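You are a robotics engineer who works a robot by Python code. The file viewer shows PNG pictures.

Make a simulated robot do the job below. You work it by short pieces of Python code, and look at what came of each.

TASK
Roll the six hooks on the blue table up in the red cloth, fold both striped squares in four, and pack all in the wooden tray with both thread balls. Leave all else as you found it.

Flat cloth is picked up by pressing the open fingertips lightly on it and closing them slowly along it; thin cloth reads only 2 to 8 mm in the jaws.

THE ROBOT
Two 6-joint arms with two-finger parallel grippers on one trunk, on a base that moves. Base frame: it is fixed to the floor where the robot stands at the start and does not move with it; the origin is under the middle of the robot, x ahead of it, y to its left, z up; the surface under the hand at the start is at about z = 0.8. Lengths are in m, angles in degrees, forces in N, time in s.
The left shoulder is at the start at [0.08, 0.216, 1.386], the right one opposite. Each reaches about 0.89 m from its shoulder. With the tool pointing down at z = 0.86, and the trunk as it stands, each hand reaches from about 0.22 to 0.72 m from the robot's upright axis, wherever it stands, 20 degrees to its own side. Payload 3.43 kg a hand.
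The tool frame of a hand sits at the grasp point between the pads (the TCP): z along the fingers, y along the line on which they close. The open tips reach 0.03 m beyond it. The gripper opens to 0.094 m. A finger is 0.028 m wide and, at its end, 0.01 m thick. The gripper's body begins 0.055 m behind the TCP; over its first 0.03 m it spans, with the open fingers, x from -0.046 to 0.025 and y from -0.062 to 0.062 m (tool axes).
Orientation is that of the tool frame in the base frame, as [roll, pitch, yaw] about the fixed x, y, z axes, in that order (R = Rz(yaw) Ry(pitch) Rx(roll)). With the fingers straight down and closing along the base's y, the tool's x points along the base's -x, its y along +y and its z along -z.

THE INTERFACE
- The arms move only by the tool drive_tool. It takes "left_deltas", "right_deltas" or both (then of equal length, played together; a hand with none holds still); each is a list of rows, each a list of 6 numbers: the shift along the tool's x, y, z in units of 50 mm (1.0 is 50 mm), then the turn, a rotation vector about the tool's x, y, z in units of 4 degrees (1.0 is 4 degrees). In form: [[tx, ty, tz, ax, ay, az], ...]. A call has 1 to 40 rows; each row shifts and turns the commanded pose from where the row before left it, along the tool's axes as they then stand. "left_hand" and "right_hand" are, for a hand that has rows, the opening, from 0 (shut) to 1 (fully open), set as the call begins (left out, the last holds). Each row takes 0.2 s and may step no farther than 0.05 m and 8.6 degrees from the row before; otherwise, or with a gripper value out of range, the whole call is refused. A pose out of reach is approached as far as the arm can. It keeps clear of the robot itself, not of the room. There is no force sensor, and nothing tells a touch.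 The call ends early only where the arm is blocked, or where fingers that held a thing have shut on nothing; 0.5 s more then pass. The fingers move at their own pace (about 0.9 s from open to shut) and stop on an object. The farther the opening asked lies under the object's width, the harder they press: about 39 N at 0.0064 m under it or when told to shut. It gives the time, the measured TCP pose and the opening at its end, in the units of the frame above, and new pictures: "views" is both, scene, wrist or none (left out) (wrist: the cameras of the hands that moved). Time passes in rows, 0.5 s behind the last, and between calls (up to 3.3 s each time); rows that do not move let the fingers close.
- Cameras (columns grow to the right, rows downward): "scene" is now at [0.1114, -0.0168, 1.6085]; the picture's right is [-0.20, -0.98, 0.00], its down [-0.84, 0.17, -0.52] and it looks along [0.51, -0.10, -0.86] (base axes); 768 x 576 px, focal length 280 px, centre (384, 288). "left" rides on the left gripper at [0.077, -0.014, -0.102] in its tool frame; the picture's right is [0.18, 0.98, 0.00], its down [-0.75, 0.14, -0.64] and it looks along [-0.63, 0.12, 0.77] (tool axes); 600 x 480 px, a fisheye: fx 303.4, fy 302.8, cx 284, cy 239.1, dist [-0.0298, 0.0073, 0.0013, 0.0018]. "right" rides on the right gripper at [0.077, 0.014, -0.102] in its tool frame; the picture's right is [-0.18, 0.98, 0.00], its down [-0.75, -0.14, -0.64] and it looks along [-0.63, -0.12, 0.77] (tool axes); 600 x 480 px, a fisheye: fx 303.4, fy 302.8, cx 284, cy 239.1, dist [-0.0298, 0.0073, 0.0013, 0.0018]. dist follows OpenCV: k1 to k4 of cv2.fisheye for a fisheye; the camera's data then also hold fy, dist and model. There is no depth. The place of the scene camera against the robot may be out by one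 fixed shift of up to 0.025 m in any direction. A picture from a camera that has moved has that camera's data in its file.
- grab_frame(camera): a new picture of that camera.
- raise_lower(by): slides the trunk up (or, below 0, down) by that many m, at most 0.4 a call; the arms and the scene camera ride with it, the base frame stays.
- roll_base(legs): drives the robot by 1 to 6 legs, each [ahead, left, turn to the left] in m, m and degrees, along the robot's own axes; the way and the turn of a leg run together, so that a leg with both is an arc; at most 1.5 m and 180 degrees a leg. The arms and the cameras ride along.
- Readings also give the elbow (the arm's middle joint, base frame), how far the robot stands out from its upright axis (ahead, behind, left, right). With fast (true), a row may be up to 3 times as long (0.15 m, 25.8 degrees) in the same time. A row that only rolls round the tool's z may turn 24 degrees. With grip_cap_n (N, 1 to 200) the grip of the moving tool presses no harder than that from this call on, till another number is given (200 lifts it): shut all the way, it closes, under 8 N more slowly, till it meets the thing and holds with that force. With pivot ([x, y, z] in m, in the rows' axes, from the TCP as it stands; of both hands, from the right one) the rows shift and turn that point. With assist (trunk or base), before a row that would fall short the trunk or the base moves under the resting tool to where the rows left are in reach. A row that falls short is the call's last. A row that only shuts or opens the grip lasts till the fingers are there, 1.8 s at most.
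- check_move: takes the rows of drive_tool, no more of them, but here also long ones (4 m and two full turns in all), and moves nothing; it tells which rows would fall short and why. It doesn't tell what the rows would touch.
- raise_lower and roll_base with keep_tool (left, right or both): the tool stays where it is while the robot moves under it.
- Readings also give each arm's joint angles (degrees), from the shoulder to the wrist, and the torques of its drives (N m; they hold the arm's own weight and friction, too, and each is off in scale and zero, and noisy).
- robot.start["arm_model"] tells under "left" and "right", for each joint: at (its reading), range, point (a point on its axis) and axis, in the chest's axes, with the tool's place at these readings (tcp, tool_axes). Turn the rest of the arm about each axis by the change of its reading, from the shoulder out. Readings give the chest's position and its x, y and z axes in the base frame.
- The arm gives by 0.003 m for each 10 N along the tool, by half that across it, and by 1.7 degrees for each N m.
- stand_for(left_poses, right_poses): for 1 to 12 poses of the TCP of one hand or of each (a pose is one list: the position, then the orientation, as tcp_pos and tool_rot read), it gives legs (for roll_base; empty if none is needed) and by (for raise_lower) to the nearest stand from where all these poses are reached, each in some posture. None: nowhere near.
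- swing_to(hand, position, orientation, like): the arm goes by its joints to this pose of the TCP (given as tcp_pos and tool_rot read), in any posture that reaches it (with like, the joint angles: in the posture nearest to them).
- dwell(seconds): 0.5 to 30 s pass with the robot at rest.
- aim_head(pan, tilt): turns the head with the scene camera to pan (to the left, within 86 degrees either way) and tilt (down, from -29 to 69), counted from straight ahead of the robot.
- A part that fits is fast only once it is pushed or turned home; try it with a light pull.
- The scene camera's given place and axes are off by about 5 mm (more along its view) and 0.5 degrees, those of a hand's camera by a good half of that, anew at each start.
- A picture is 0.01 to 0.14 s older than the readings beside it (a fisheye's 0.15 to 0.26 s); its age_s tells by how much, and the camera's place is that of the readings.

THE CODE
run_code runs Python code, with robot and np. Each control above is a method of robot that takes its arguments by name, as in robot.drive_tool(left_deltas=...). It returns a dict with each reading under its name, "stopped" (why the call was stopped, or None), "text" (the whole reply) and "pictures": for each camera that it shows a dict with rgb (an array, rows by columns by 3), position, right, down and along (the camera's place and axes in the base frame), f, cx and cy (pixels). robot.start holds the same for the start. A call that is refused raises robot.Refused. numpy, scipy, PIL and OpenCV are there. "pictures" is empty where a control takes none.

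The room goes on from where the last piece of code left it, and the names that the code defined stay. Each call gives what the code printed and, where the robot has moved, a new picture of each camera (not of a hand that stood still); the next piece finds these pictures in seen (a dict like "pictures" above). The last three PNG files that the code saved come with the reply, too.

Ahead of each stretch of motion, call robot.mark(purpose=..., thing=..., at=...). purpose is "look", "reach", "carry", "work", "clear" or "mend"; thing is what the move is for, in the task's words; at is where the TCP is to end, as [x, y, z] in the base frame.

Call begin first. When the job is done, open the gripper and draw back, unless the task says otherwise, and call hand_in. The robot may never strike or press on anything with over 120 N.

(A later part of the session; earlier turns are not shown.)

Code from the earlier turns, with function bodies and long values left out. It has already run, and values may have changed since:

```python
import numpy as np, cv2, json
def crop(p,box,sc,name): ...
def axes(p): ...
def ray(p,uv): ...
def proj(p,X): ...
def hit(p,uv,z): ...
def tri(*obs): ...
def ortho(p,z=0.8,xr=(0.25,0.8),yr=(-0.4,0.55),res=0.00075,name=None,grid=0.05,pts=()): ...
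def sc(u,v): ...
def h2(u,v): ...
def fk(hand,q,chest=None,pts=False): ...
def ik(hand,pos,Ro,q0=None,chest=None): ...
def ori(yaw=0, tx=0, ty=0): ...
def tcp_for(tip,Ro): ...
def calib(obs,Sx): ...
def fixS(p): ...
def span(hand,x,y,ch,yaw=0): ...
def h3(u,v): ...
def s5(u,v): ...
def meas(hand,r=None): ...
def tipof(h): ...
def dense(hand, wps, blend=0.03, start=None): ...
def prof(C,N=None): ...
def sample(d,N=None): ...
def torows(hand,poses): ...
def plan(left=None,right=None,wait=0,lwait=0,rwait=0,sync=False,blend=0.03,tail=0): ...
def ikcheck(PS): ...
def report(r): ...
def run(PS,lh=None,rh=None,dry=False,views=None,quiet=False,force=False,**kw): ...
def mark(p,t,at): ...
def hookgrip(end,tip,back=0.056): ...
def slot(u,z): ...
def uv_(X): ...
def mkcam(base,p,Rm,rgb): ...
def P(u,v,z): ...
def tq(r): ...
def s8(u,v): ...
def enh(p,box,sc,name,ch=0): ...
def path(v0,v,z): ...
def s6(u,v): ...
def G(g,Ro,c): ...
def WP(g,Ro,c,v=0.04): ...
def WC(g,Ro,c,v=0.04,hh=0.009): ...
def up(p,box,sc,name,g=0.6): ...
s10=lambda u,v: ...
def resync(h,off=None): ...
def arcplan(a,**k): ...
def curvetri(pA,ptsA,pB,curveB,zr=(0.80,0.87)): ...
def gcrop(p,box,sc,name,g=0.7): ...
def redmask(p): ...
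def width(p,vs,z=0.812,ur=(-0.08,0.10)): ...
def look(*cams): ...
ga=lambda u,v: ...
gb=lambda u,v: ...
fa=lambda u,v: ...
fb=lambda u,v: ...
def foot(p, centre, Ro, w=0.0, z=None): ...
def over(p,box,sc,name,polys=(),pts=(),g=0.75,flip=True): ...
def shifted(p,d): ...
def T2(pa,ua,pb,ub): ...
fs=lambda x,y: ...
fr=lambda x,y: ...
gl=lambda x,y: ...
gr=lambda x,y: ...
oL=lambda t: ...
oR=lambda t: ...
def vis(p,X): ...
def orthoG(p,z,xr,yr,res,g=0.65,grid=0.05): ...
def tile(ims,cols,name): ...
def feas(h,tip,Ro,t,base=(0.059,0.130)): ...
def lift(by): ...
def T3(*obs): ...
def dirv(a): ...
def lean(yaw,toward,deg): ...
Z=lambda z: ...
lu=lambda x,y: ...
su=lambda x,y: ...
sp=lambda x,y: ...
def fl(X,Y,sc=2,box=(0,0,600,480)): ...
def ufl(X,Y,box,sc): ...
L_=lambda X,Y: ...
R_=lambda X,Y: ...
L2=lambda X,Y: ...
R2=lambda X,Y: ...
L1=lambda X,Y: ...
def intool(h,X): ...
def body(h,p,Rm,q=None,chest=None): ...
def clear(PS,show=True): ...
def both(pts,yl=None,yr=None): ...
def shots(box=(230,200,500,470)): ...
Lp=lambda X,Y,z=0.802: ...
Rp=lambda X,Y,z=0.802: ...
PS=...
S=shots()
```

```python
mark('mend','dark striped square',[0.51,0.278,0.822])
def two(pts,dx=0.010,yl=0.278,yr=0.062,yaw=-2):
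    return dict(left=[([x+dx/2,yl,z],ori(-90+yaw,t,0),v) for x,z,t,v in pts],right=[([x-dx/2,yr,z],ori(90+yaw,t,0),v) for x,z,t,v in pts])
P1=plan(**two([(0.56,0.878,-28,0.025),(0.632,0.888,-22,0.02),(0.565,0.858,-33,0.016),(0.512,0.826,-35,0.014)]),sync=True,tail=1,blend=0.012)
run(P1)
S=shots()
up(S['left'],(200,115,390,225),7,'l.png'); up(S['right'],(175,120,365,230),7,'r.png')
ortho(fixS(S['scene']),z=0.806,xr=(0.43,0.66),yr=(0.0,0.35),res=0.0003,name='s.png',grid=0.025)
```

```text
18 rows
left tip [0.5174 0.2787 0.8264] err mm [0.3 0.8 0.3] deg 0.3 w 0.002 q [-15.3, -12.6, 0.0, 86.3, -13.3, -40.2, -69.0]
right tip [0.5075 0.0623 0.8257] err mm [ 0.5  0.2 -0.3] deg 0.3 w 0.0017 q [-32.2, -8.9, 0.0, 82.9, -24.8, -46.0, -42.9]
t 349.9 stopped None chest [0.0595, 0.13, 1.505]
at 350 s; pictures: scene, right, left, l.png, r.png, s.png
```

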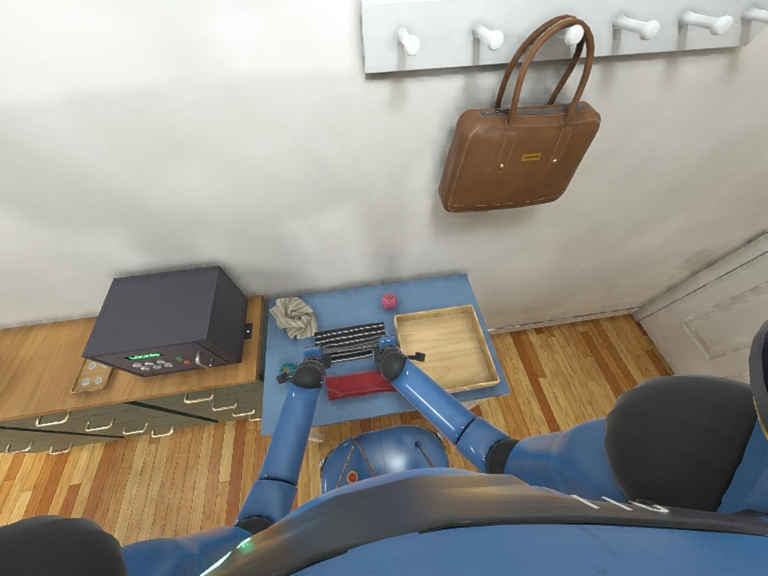

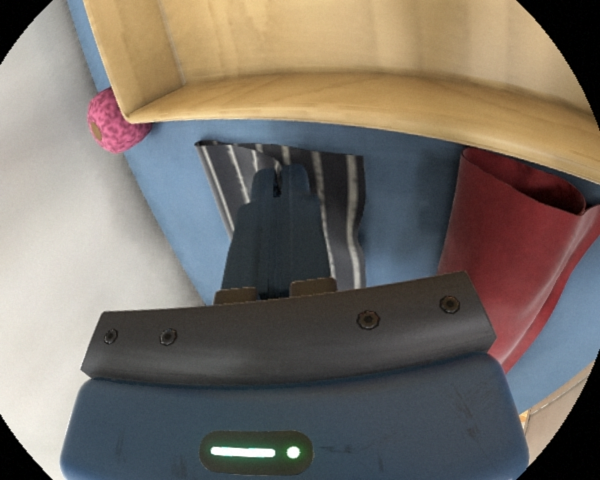

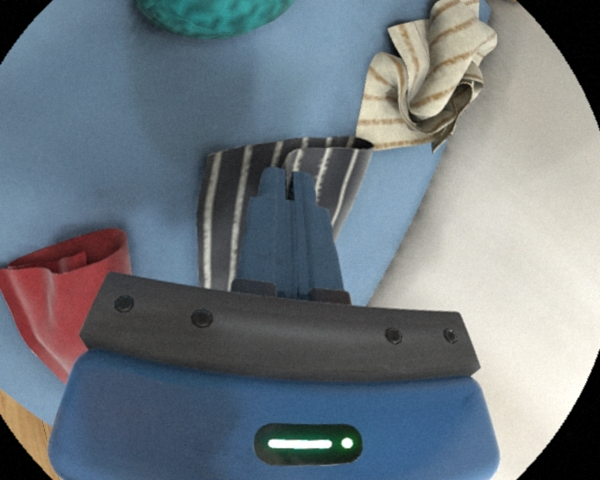

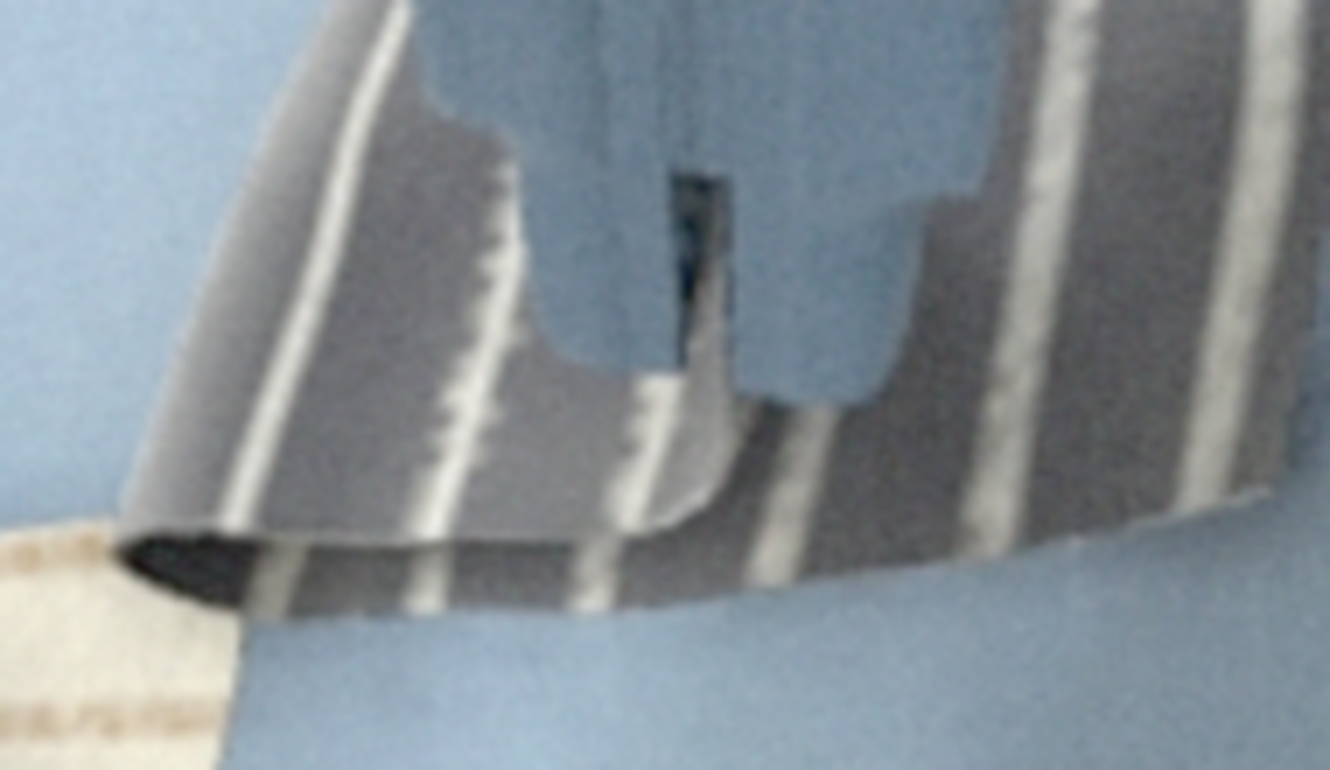

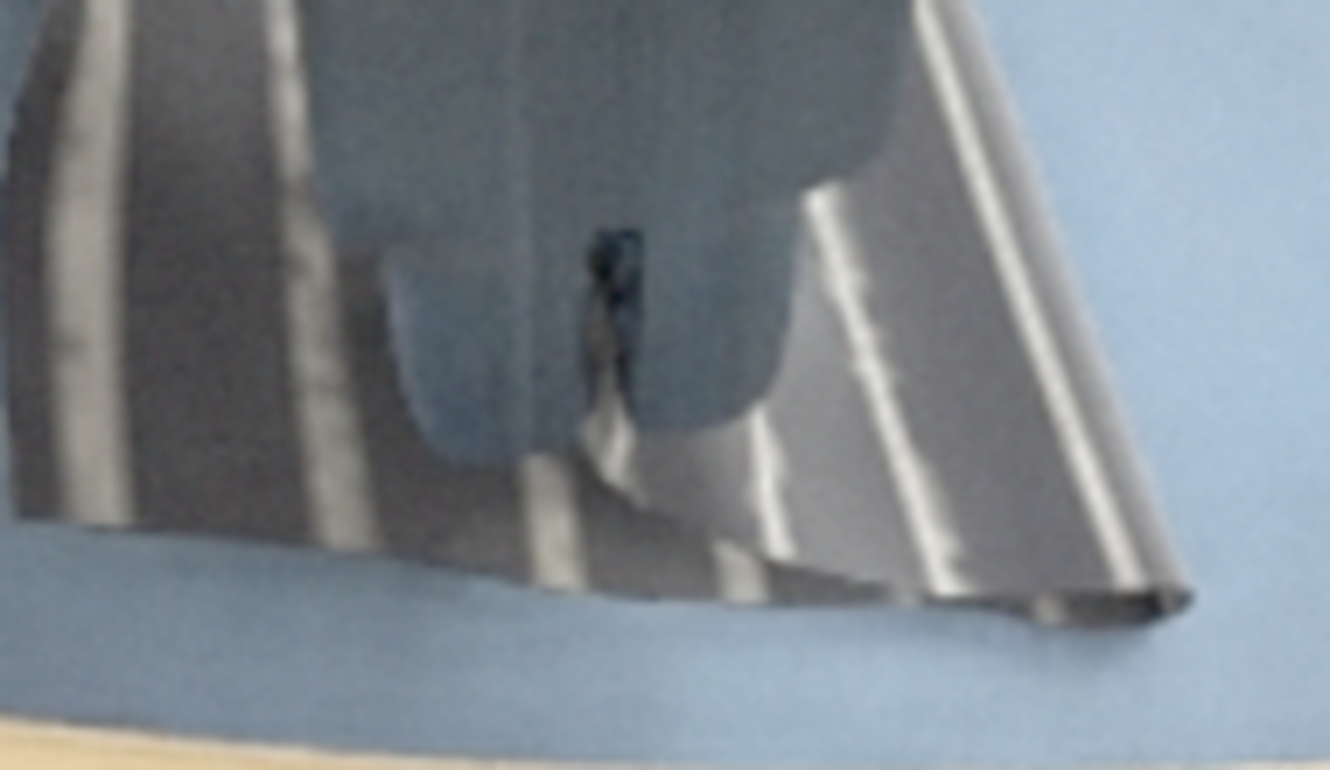

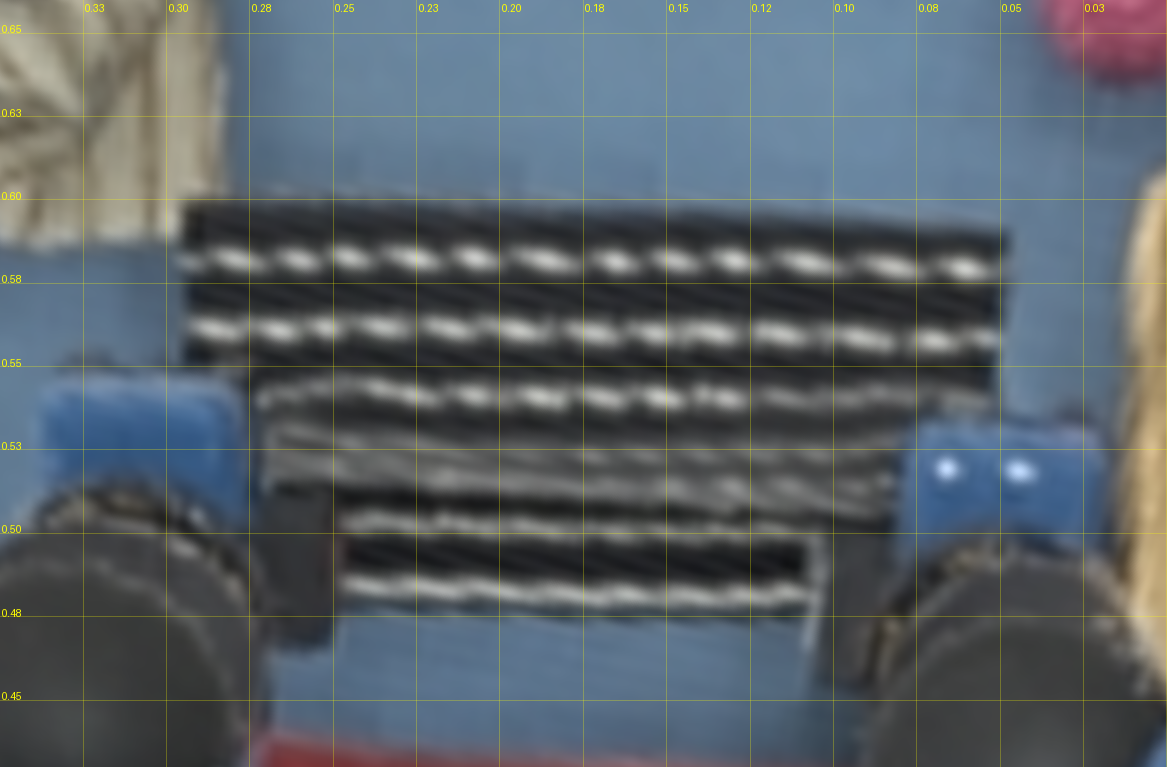

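```python
mark('work','dark striped square',[0.503,0.278,0.812])
run(plan(**two([(0.5005,0.8125,-35,0.008)],dx=0.006),sync=True),quiet=True)
mark('clear','dark striped square',[0.47,0.29,0.90])
PS=plan(left=[([0.498,0.278,0.8135],ori(-92,-35,0),0.002),([0.478,0.278,0.817],ori(-92,-30,0),0.008),([0.462,0.280,0.845],ori(-92,-25,0),0.02),([0.48,0.30,0.92],ori(-75,-15,0),0.035)],
        right=[([0.492,0.062,0.8135],ori(88,-35,0),0.002),([0.472,0.062,0.817],ori(88,-30,0),0.008),([0.456,0.064,0.845],ori(88,-25,0),0.02),([0.50,0.11,0.91],ori(50,-10,0),0.035)],wait=1,blend=0.012)
run(PS,lh=0.018,rh=0.018)
S=shots()
ortho(fixS(S['scene']),z=0.806,xr=(0.43,0.66),yr=(0.0,0.35),res=0.0003,name='s.png',grid=0.025)
```

```text
15 rows
left tip [0.4805 0.3008 0.9204] err mm [0.4 0.8 0.4] deg 0.2 w 0.0179 q [-9.1, -11.6, 0.0, 109.1, -2.4, -82.5, -65.8]
right tip [0.499  0.1104 0.9098] err mm [-1.1  0.3 -0.2] deg 0.2 w 0.0179 q [-31.5, 2.6, 0.0, 93.4, -5.2, -87.3, -18.6]
t 355.0 stopped None chest [0.0595, 0.1301, 1.505]
at 355 s; pictures: scene, right, left, l.png, r.png, s.png
```

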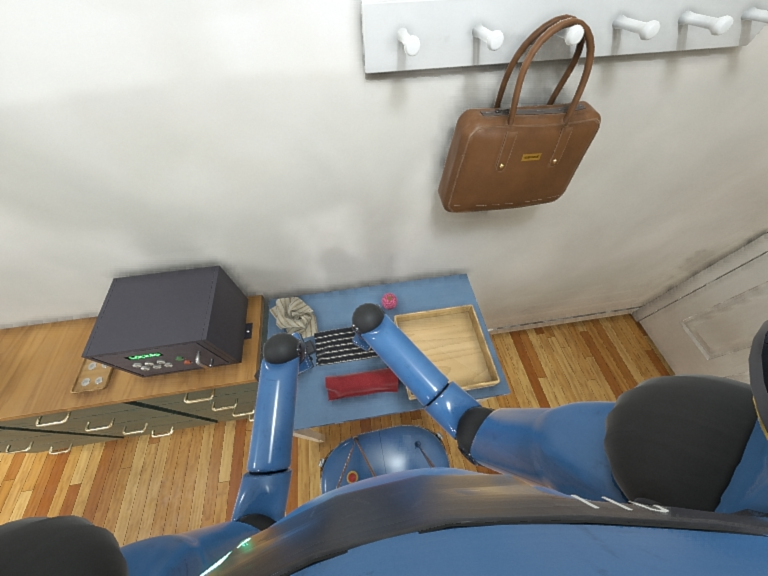

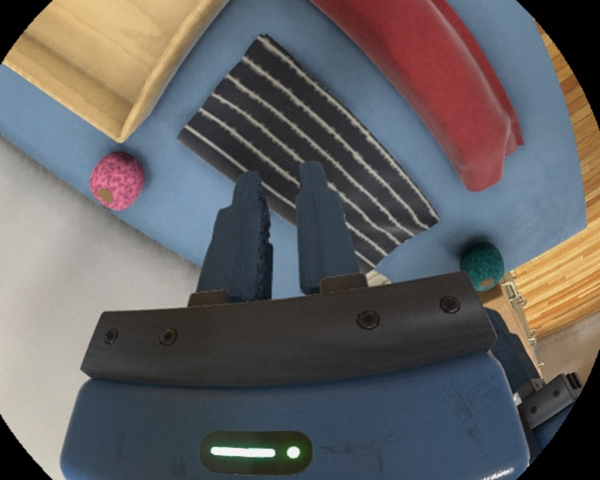

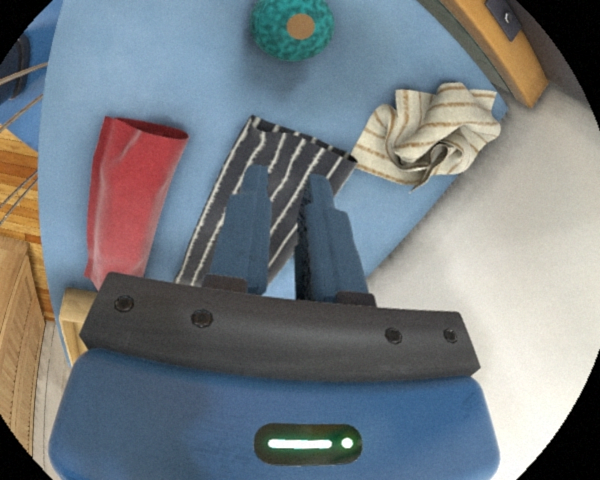

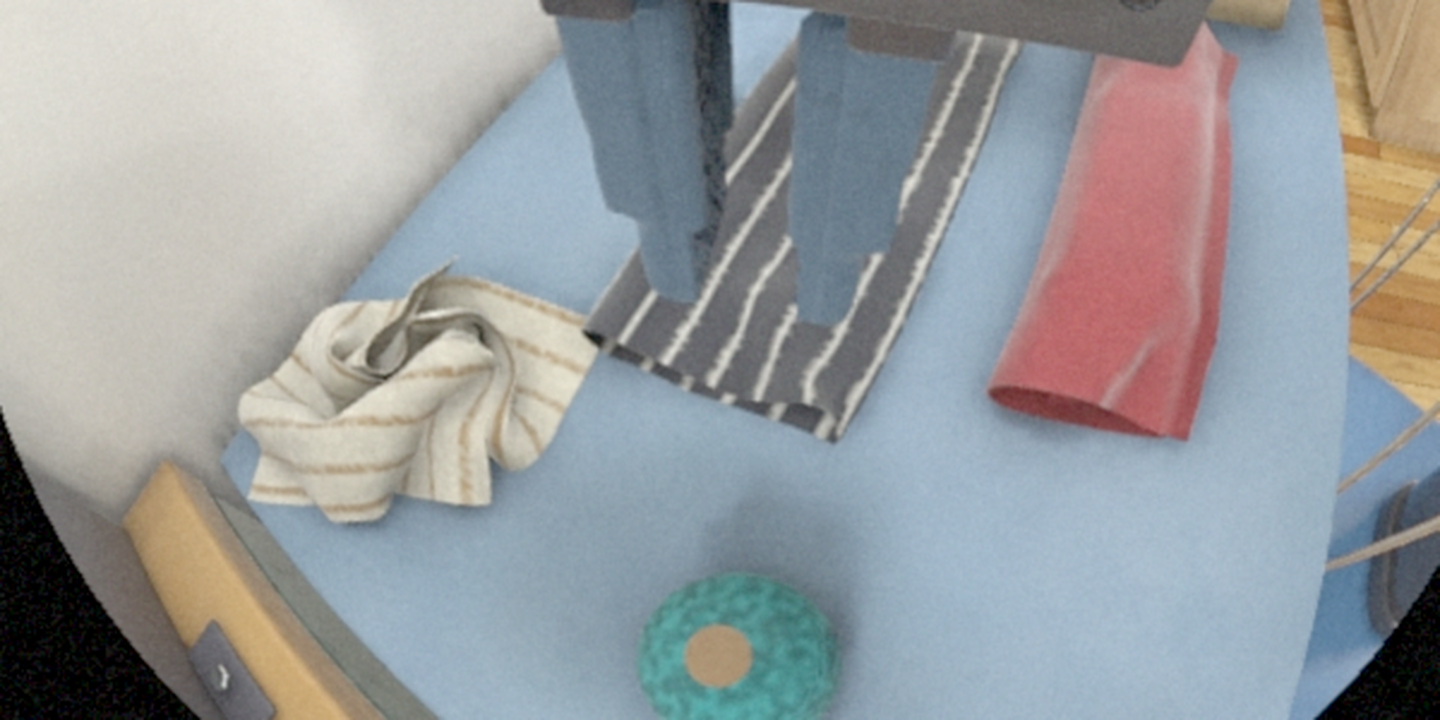

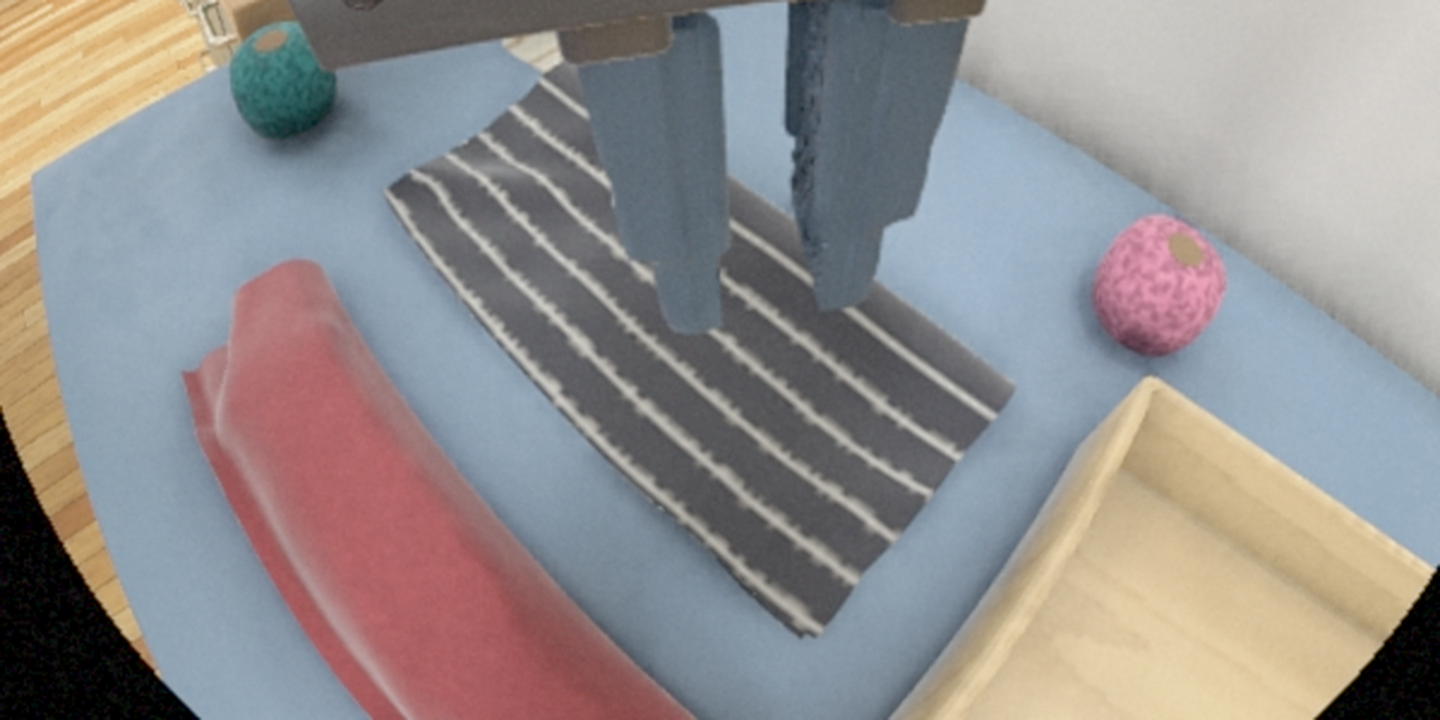

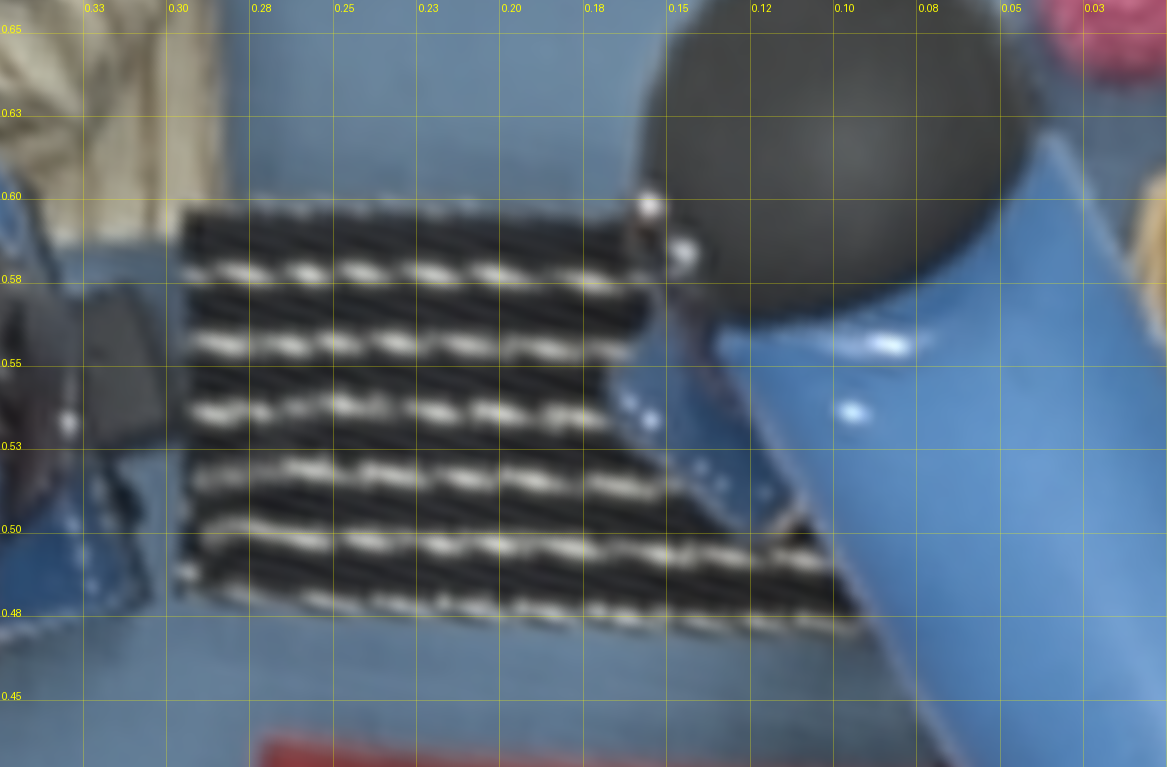

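```python
c1=Rp(815,635,0.804);c2=Rp(1015,385,0.808);c3=Lp(838,440,0.802);c4=Lp(585,333,0.806)
print(c1,c2,c3,c4,Rp(388,190,0.804),Rp(803,636,0.802))
print('mid',(c1+c2+c3+c4)/4)
up(S['left'],(340,70,520,200),7,'l.png')
for t in(0.02,0.04,0.06):
    print(t,[round(feas('right',np.array(p),o,t)[1],1) for p,o in [([0.555,0.172,0.80],ori(0)),([0.68,-0.03,0.95],ori(0,-15,0)),([0.68,-0.17,0.812],ori(0,0,-35)),([0.68,-0.17,0.812],ori(0,-10,-35)),([0.68,-0.1,0.80],ori(0,0,0))]])
```

```text
[0.4696 0.0493 0.804 ] [0.5889 0.0437 0.808 ] [0.4841 0.2941 0.802 ] [0.6004 0.2894 0.806 ] [0.4855 0.295  0.804 ] [0.4675 0.0519 0.802 ]
mid [0.5357 0.1691 0.805 ]
0.02 [np.float64(0.0), np.float64(0.0), np.float64(17.9), np.float64(0.0), np.float64(0.0)]
0.04 [np.float64(0.0), np.float64(0.0), np.float64(26.3), np.float64(7.3), np.float64(0.0)]
0.06 [np.float64(0.0), np.float64(0.0), np.float64(35.1), np.float64(16.6), np.float64(0.0)]
at 355 s; pictures: l.png
```

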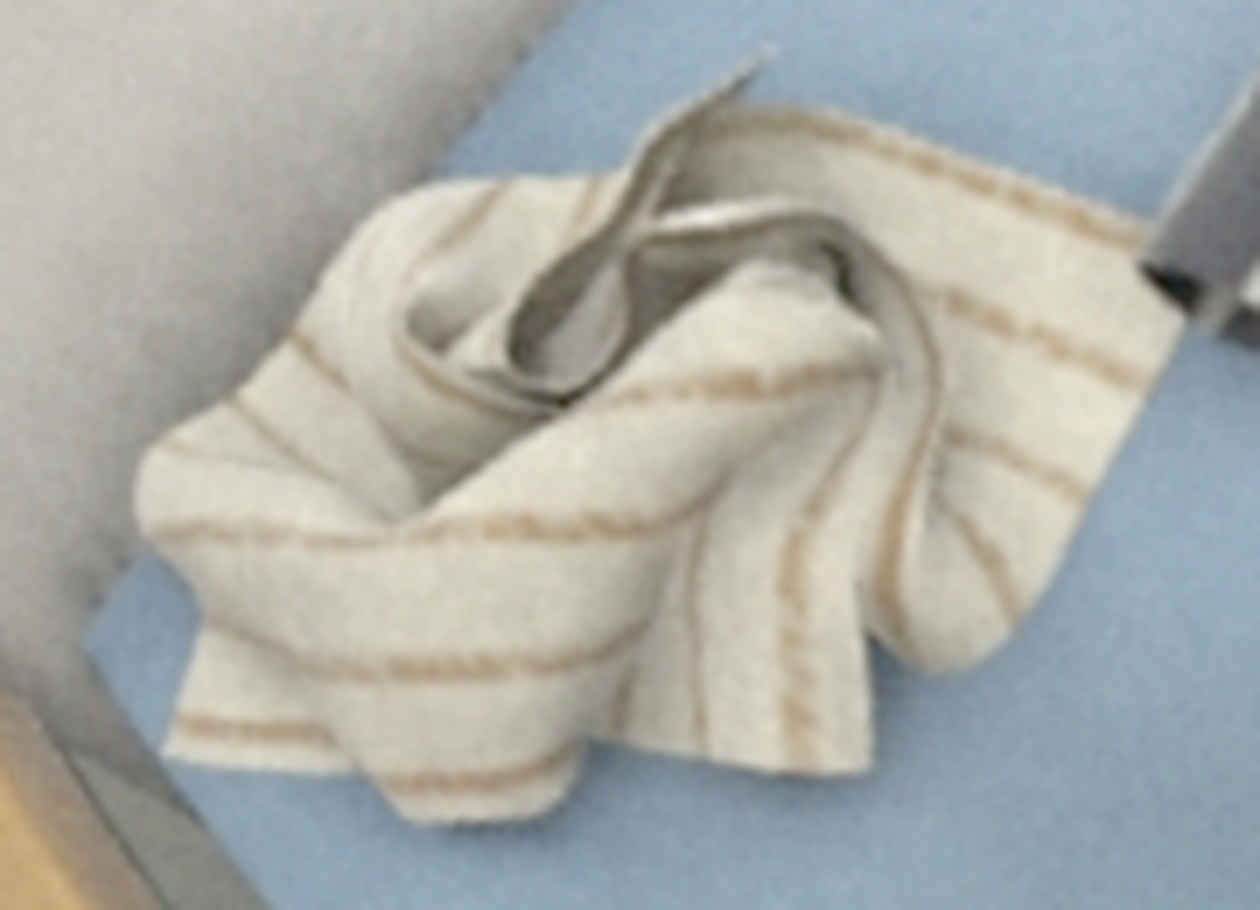

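```python
mark('reach','dark striped square',[0.553,0.169,0.80])
PS=plan(right=[([0.553,0.1695,0.925],ori(-2.7,0,0),0.03)],left=[([0.52,0.36,1.02],ori(-70,-15,0),0.035)],sync=True)
print(clear(PS,False))
run(PS,rh=0.044,quiet=True)
lift(-0.10)
S=shots()
```

```text
(1, np.float64(0.068), 'body', 'body', np.float64(0.194))
left tip [0.5202 0.3608 0.9212] err mm [0.2 0.8 1.2] deg 0.1 w 0.0179 q [2.7, -2.9, 0.0, 118.9, 0.7, -100.9, -72.6]
right tip [0.5524 0.1701 0.8255] err mm [-0.7  0.5  0.5] deg 0.2 w 0.0437 q [-31.7, 21.3, 0.0, 71.5, 0.1, -92.6, 34.2]
t 358.8 stopped None chest [0.0592, 0.1301, 1.4063]
at 359 s; pictures: scene, right, left, s.png, l.png, r.png
```

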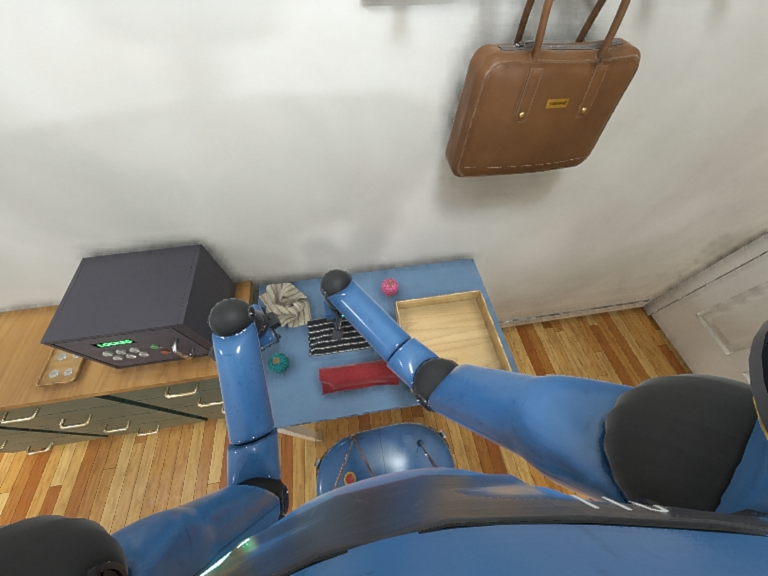

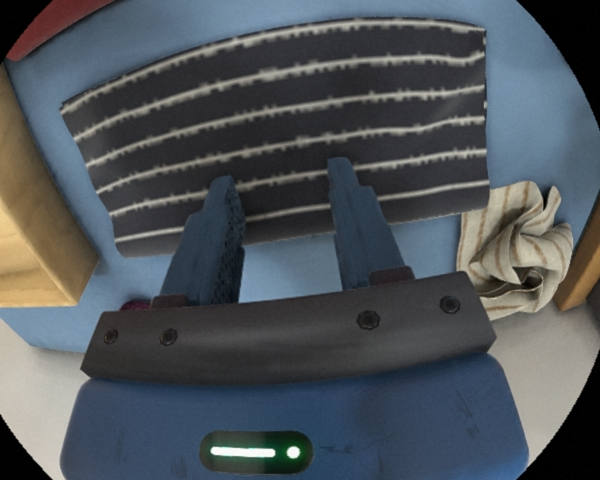

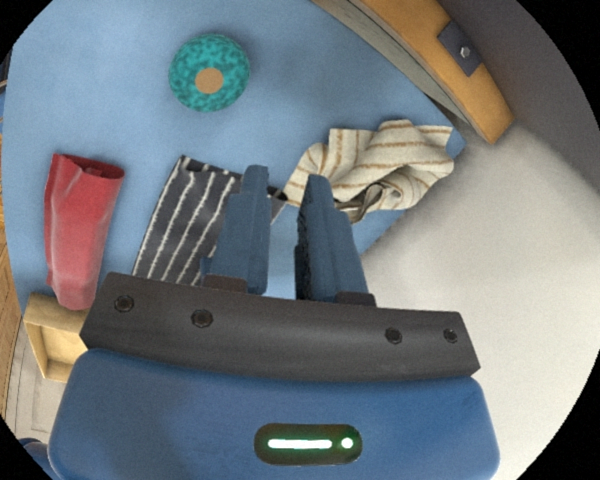

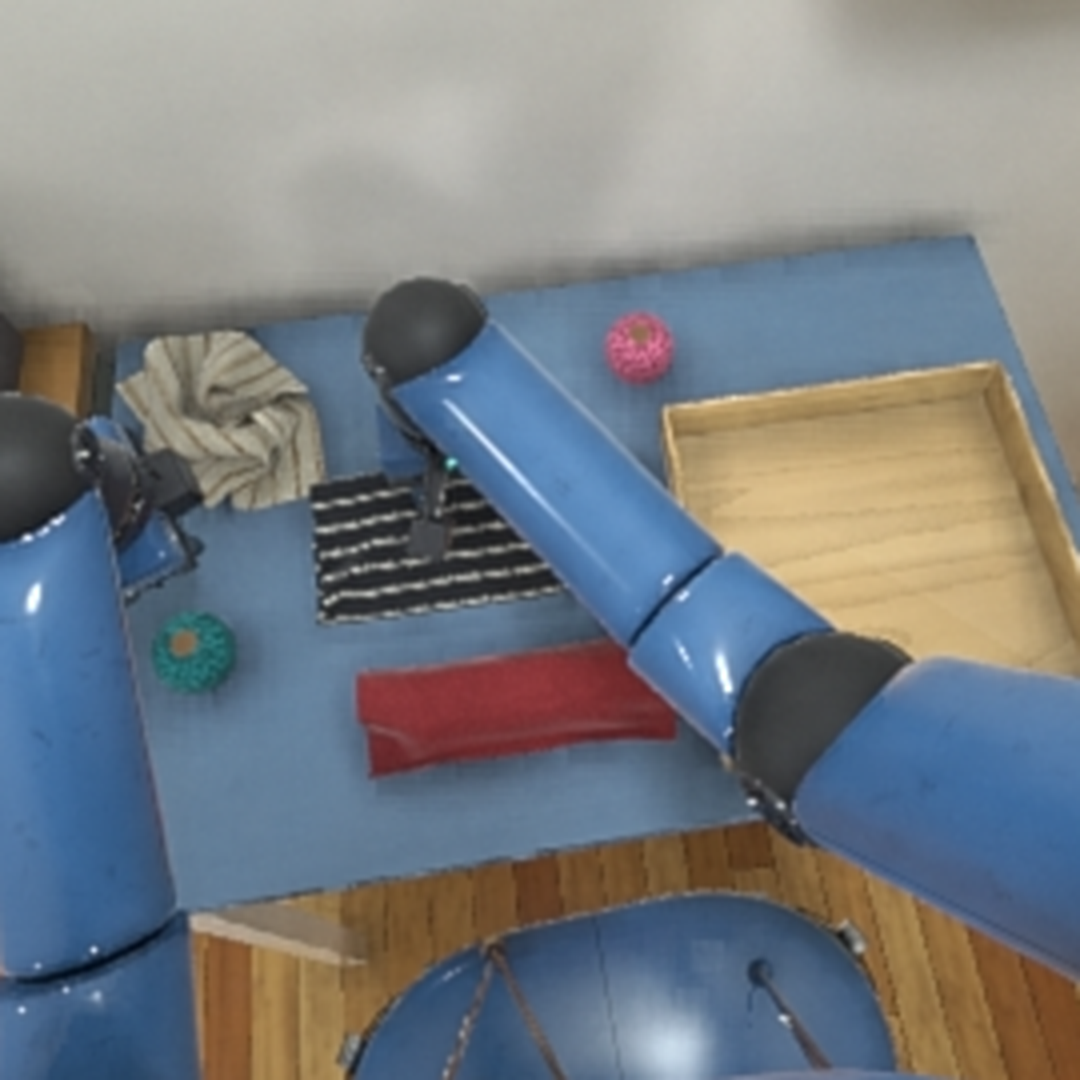

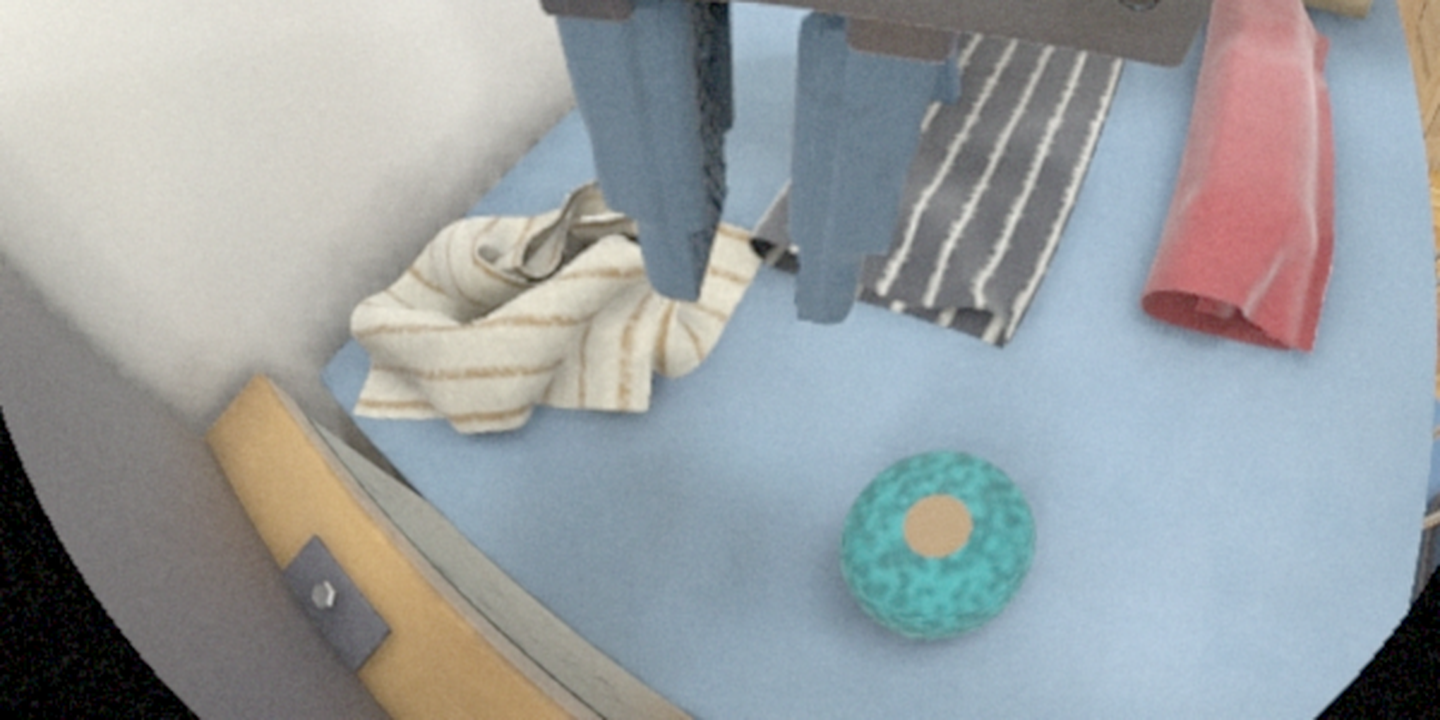

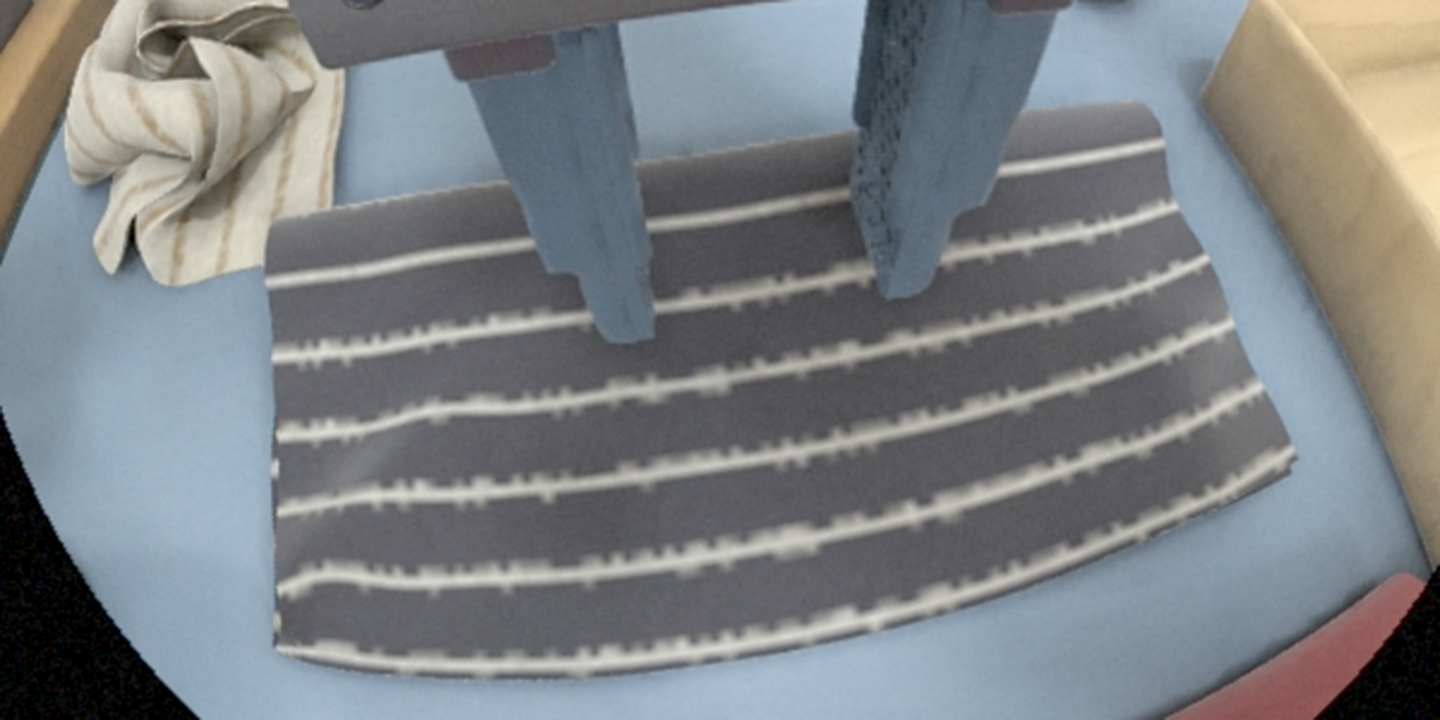

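```python
for a,b in [((273,357),(1176,206)),((277,437),(1210,260)),((279,512),(1235,324))]:
    A_,B_=Rp(*a,0.805),Rp(*b,0.805);print(A_,B_,(A_+B_)/2)
tz=tipof('right')[2]
print((Rp(655,338,tz)+Rp(886,297,tz))/2, tipof('right'))
```

```text
[0.5586 0.2993 0.805 ] [0.55   0.0458 0.805 ] [0.5543 0.1726 0.805 ]
[0.5356 0.2959 0.805 ] [0.5303 0.045  0.805 ] [0.533  0.1705 0.805 ]
[0.5158 0.2947 0.805 ] [0.5099 0.0484 0.805 ] [0.5128 0.1716 0.805 ]
[0.5385 0.1699 0.825 ] [0.553  0.1695 0.825 ]
at 359 s; pictures: none, as the robot has not moved
```

```python
mark('reach','dark striped square',[0.555,0.1705,0.801])
run(plan(right=[([0.555,0.1705,0.8008],ori(-2.5,0,0),0.008)]))
mark('work','dark striped square',[0.555,0.1705,0.801])
run(plan(right=[],wait=1),rh=0,grip_cap_n=15)
S=shots()
```

```text
5 rows
left tip [0.5203 0.3608 0.9208] err mm [0.3 0.8 0.8] deg 0.1 w 0.0179 q [2.7, -3.0, 0.0, 118.8, 0.7, -100.8, -72.6]
right tip [0.5543 0.1711 0.8021] err mm [-0.8  0.5  1.3] deg 0.1 w 0.0437 q [-31.7, 22.2, 0.0, 65.9, 0.0, -88.0, 34.2]
t 360.1 stopped None chest [0.0594, 0.1301, 1.4063]
1 rows
left tip [0.5201 0.3607 0.9208] err mm [0.1 0.7 0.8] deg 0.2 w 0.0179 q [2.7, -3.0, 0.0, 118.8, 0.7, -100.8, -72.6]
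right tip [0.5546 0.171  0.8019] err mm [-0.6  0.5  1.1] deg 0.3 w 0.002 q [-31.7, 22.2, 0.0, 65.9, -0.1, -87.8, 34.3]
t 362.7 stopped None chest [0.059, 0.13, 1.4063]
at 363 s; pictures: scene, right, s.png, l.png, r.png
```

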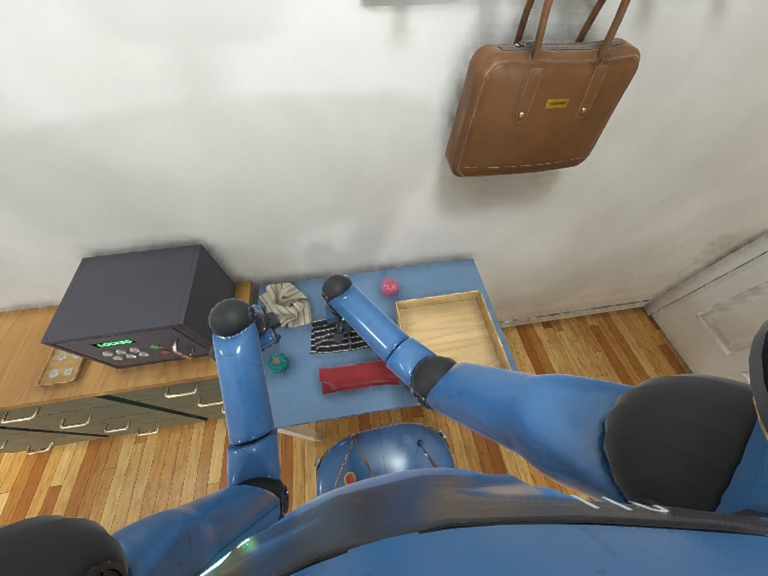

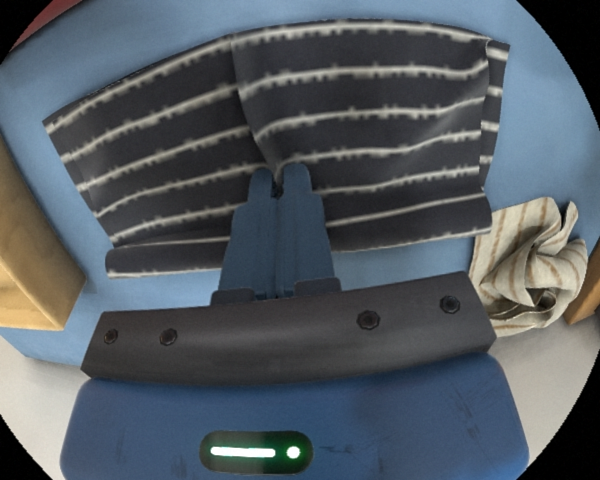

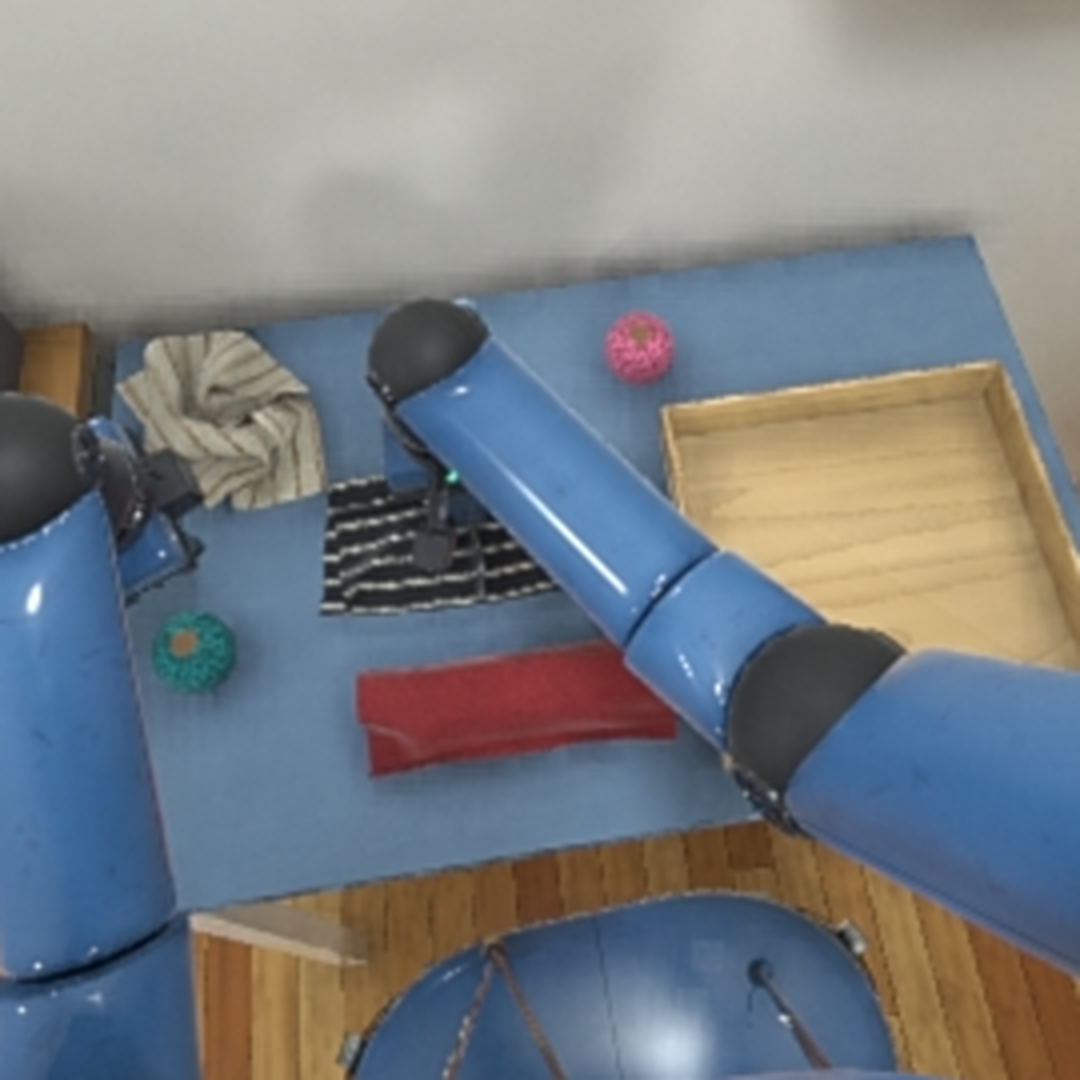

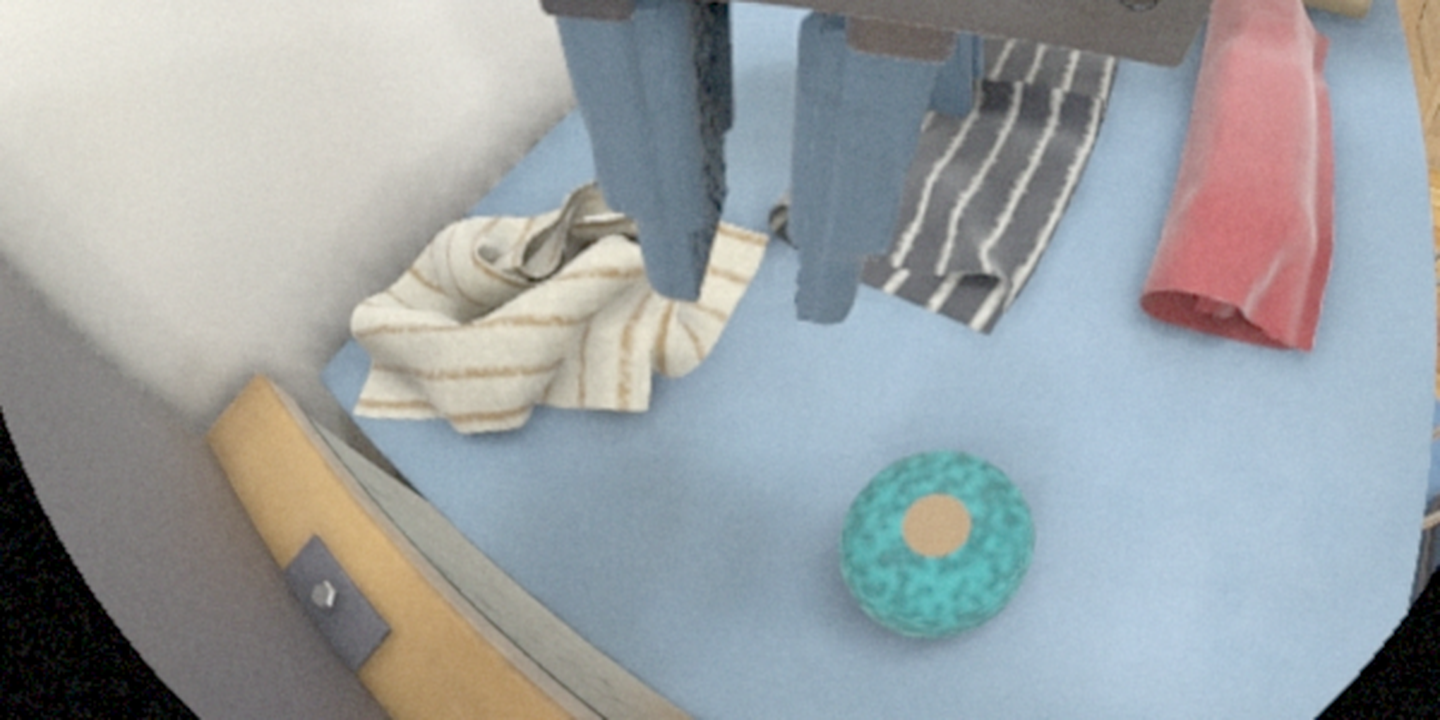

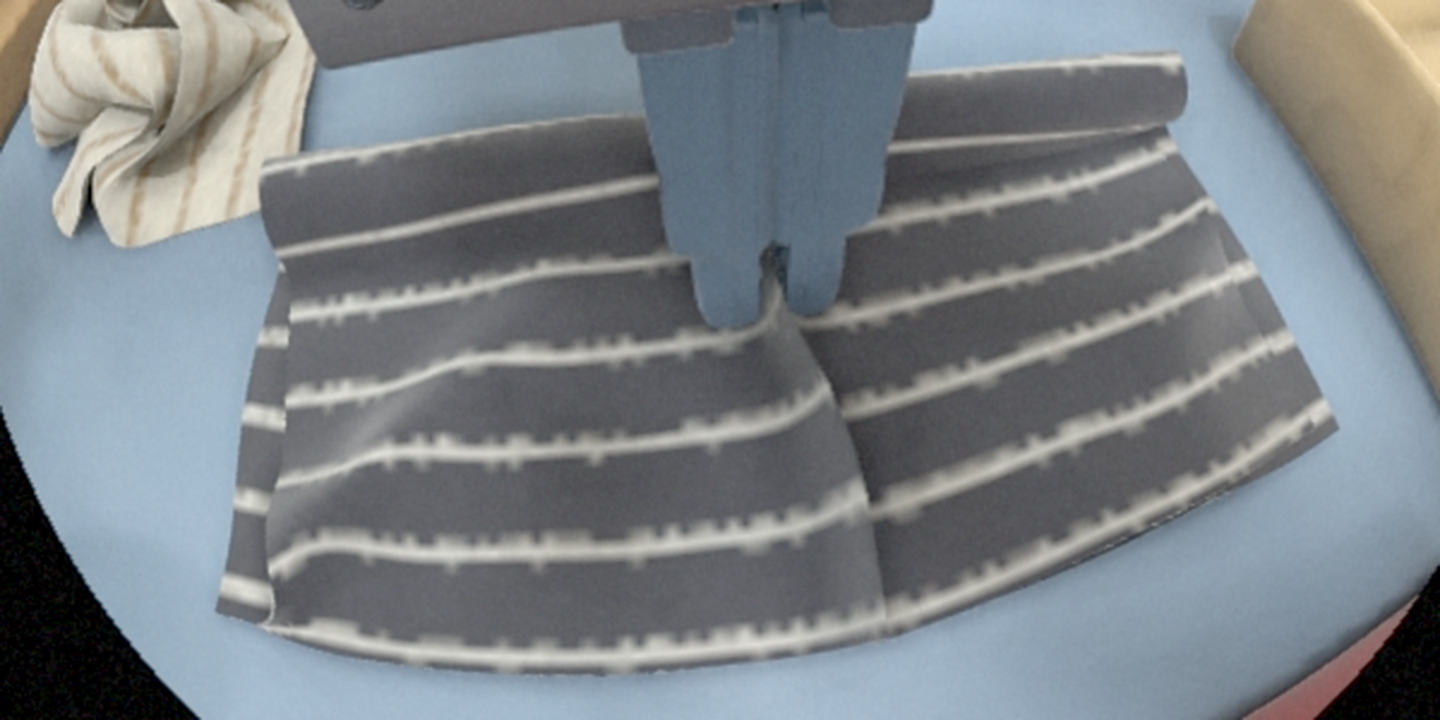

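```python
print('bottom L',[Rp(*p,0.802)[:2] for p in [(217,610),(236,497),(245,413),(258,335),(280,268)]])
print('top L',[Rp(*p,0.805)[:2] for p in [(265,625),(270,575),(278,485),(287,400),(291,315),(278,255)]],Rp(260,175,0.812))
print('bottom R',[Rp(*p,0.802)[:2] for p in [(1338,428),(1296,343),(1256,266),(1215,205)]])
print('top R',[Rp(*p,0.805)[:2] for p in [(1318,420),(1272,345),(1237,270),(1208,202),(1172,145)]],Rp(1182,60,0.812))
ortho(fixS(S['scene']),z=0.806,xr=(0.43,0.66),yr=(0.0,0.35),res=0.0003,name='s.png',grid=0.025)
up(S['right'],(200,20,360,240),5,'r.png')
up(S['left'],(120,140,320,300),6,'l.png')
```

```text
bottom L [array([0.4905, 0.2992]), array([0.5162, 0.2937]), array([0.5362, 0.2924]), array([0.5562, 0.2909]), array([0.5745, 0.2868])]
top L [array([0.4878, 0.2837]), array([0.4984, 0.2819]), array([0.5178, 0.2796]), array([0.5372, 0.2782]), array([0.5586, 0.2792]), array([0.5763, 0.2859])] [0.5975 0.2921 0.812 ]
bottom R [array([0.4716, 0.053 ]), array([0.496 , 0.0529]), array([0.5188, 0.0521]), array([0.5389, 0.0535])]
top R [array([0.4762, 0.061 ]), array([0.498 , 0.0636]), array([0.5189, 0.0618]), array([0.5389, 0.0582]), array([0.5582, 0.0579])] [0.5806 0.0406 0.812 ]
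at 363 s; pictures: s.png, r.png, l.png
```

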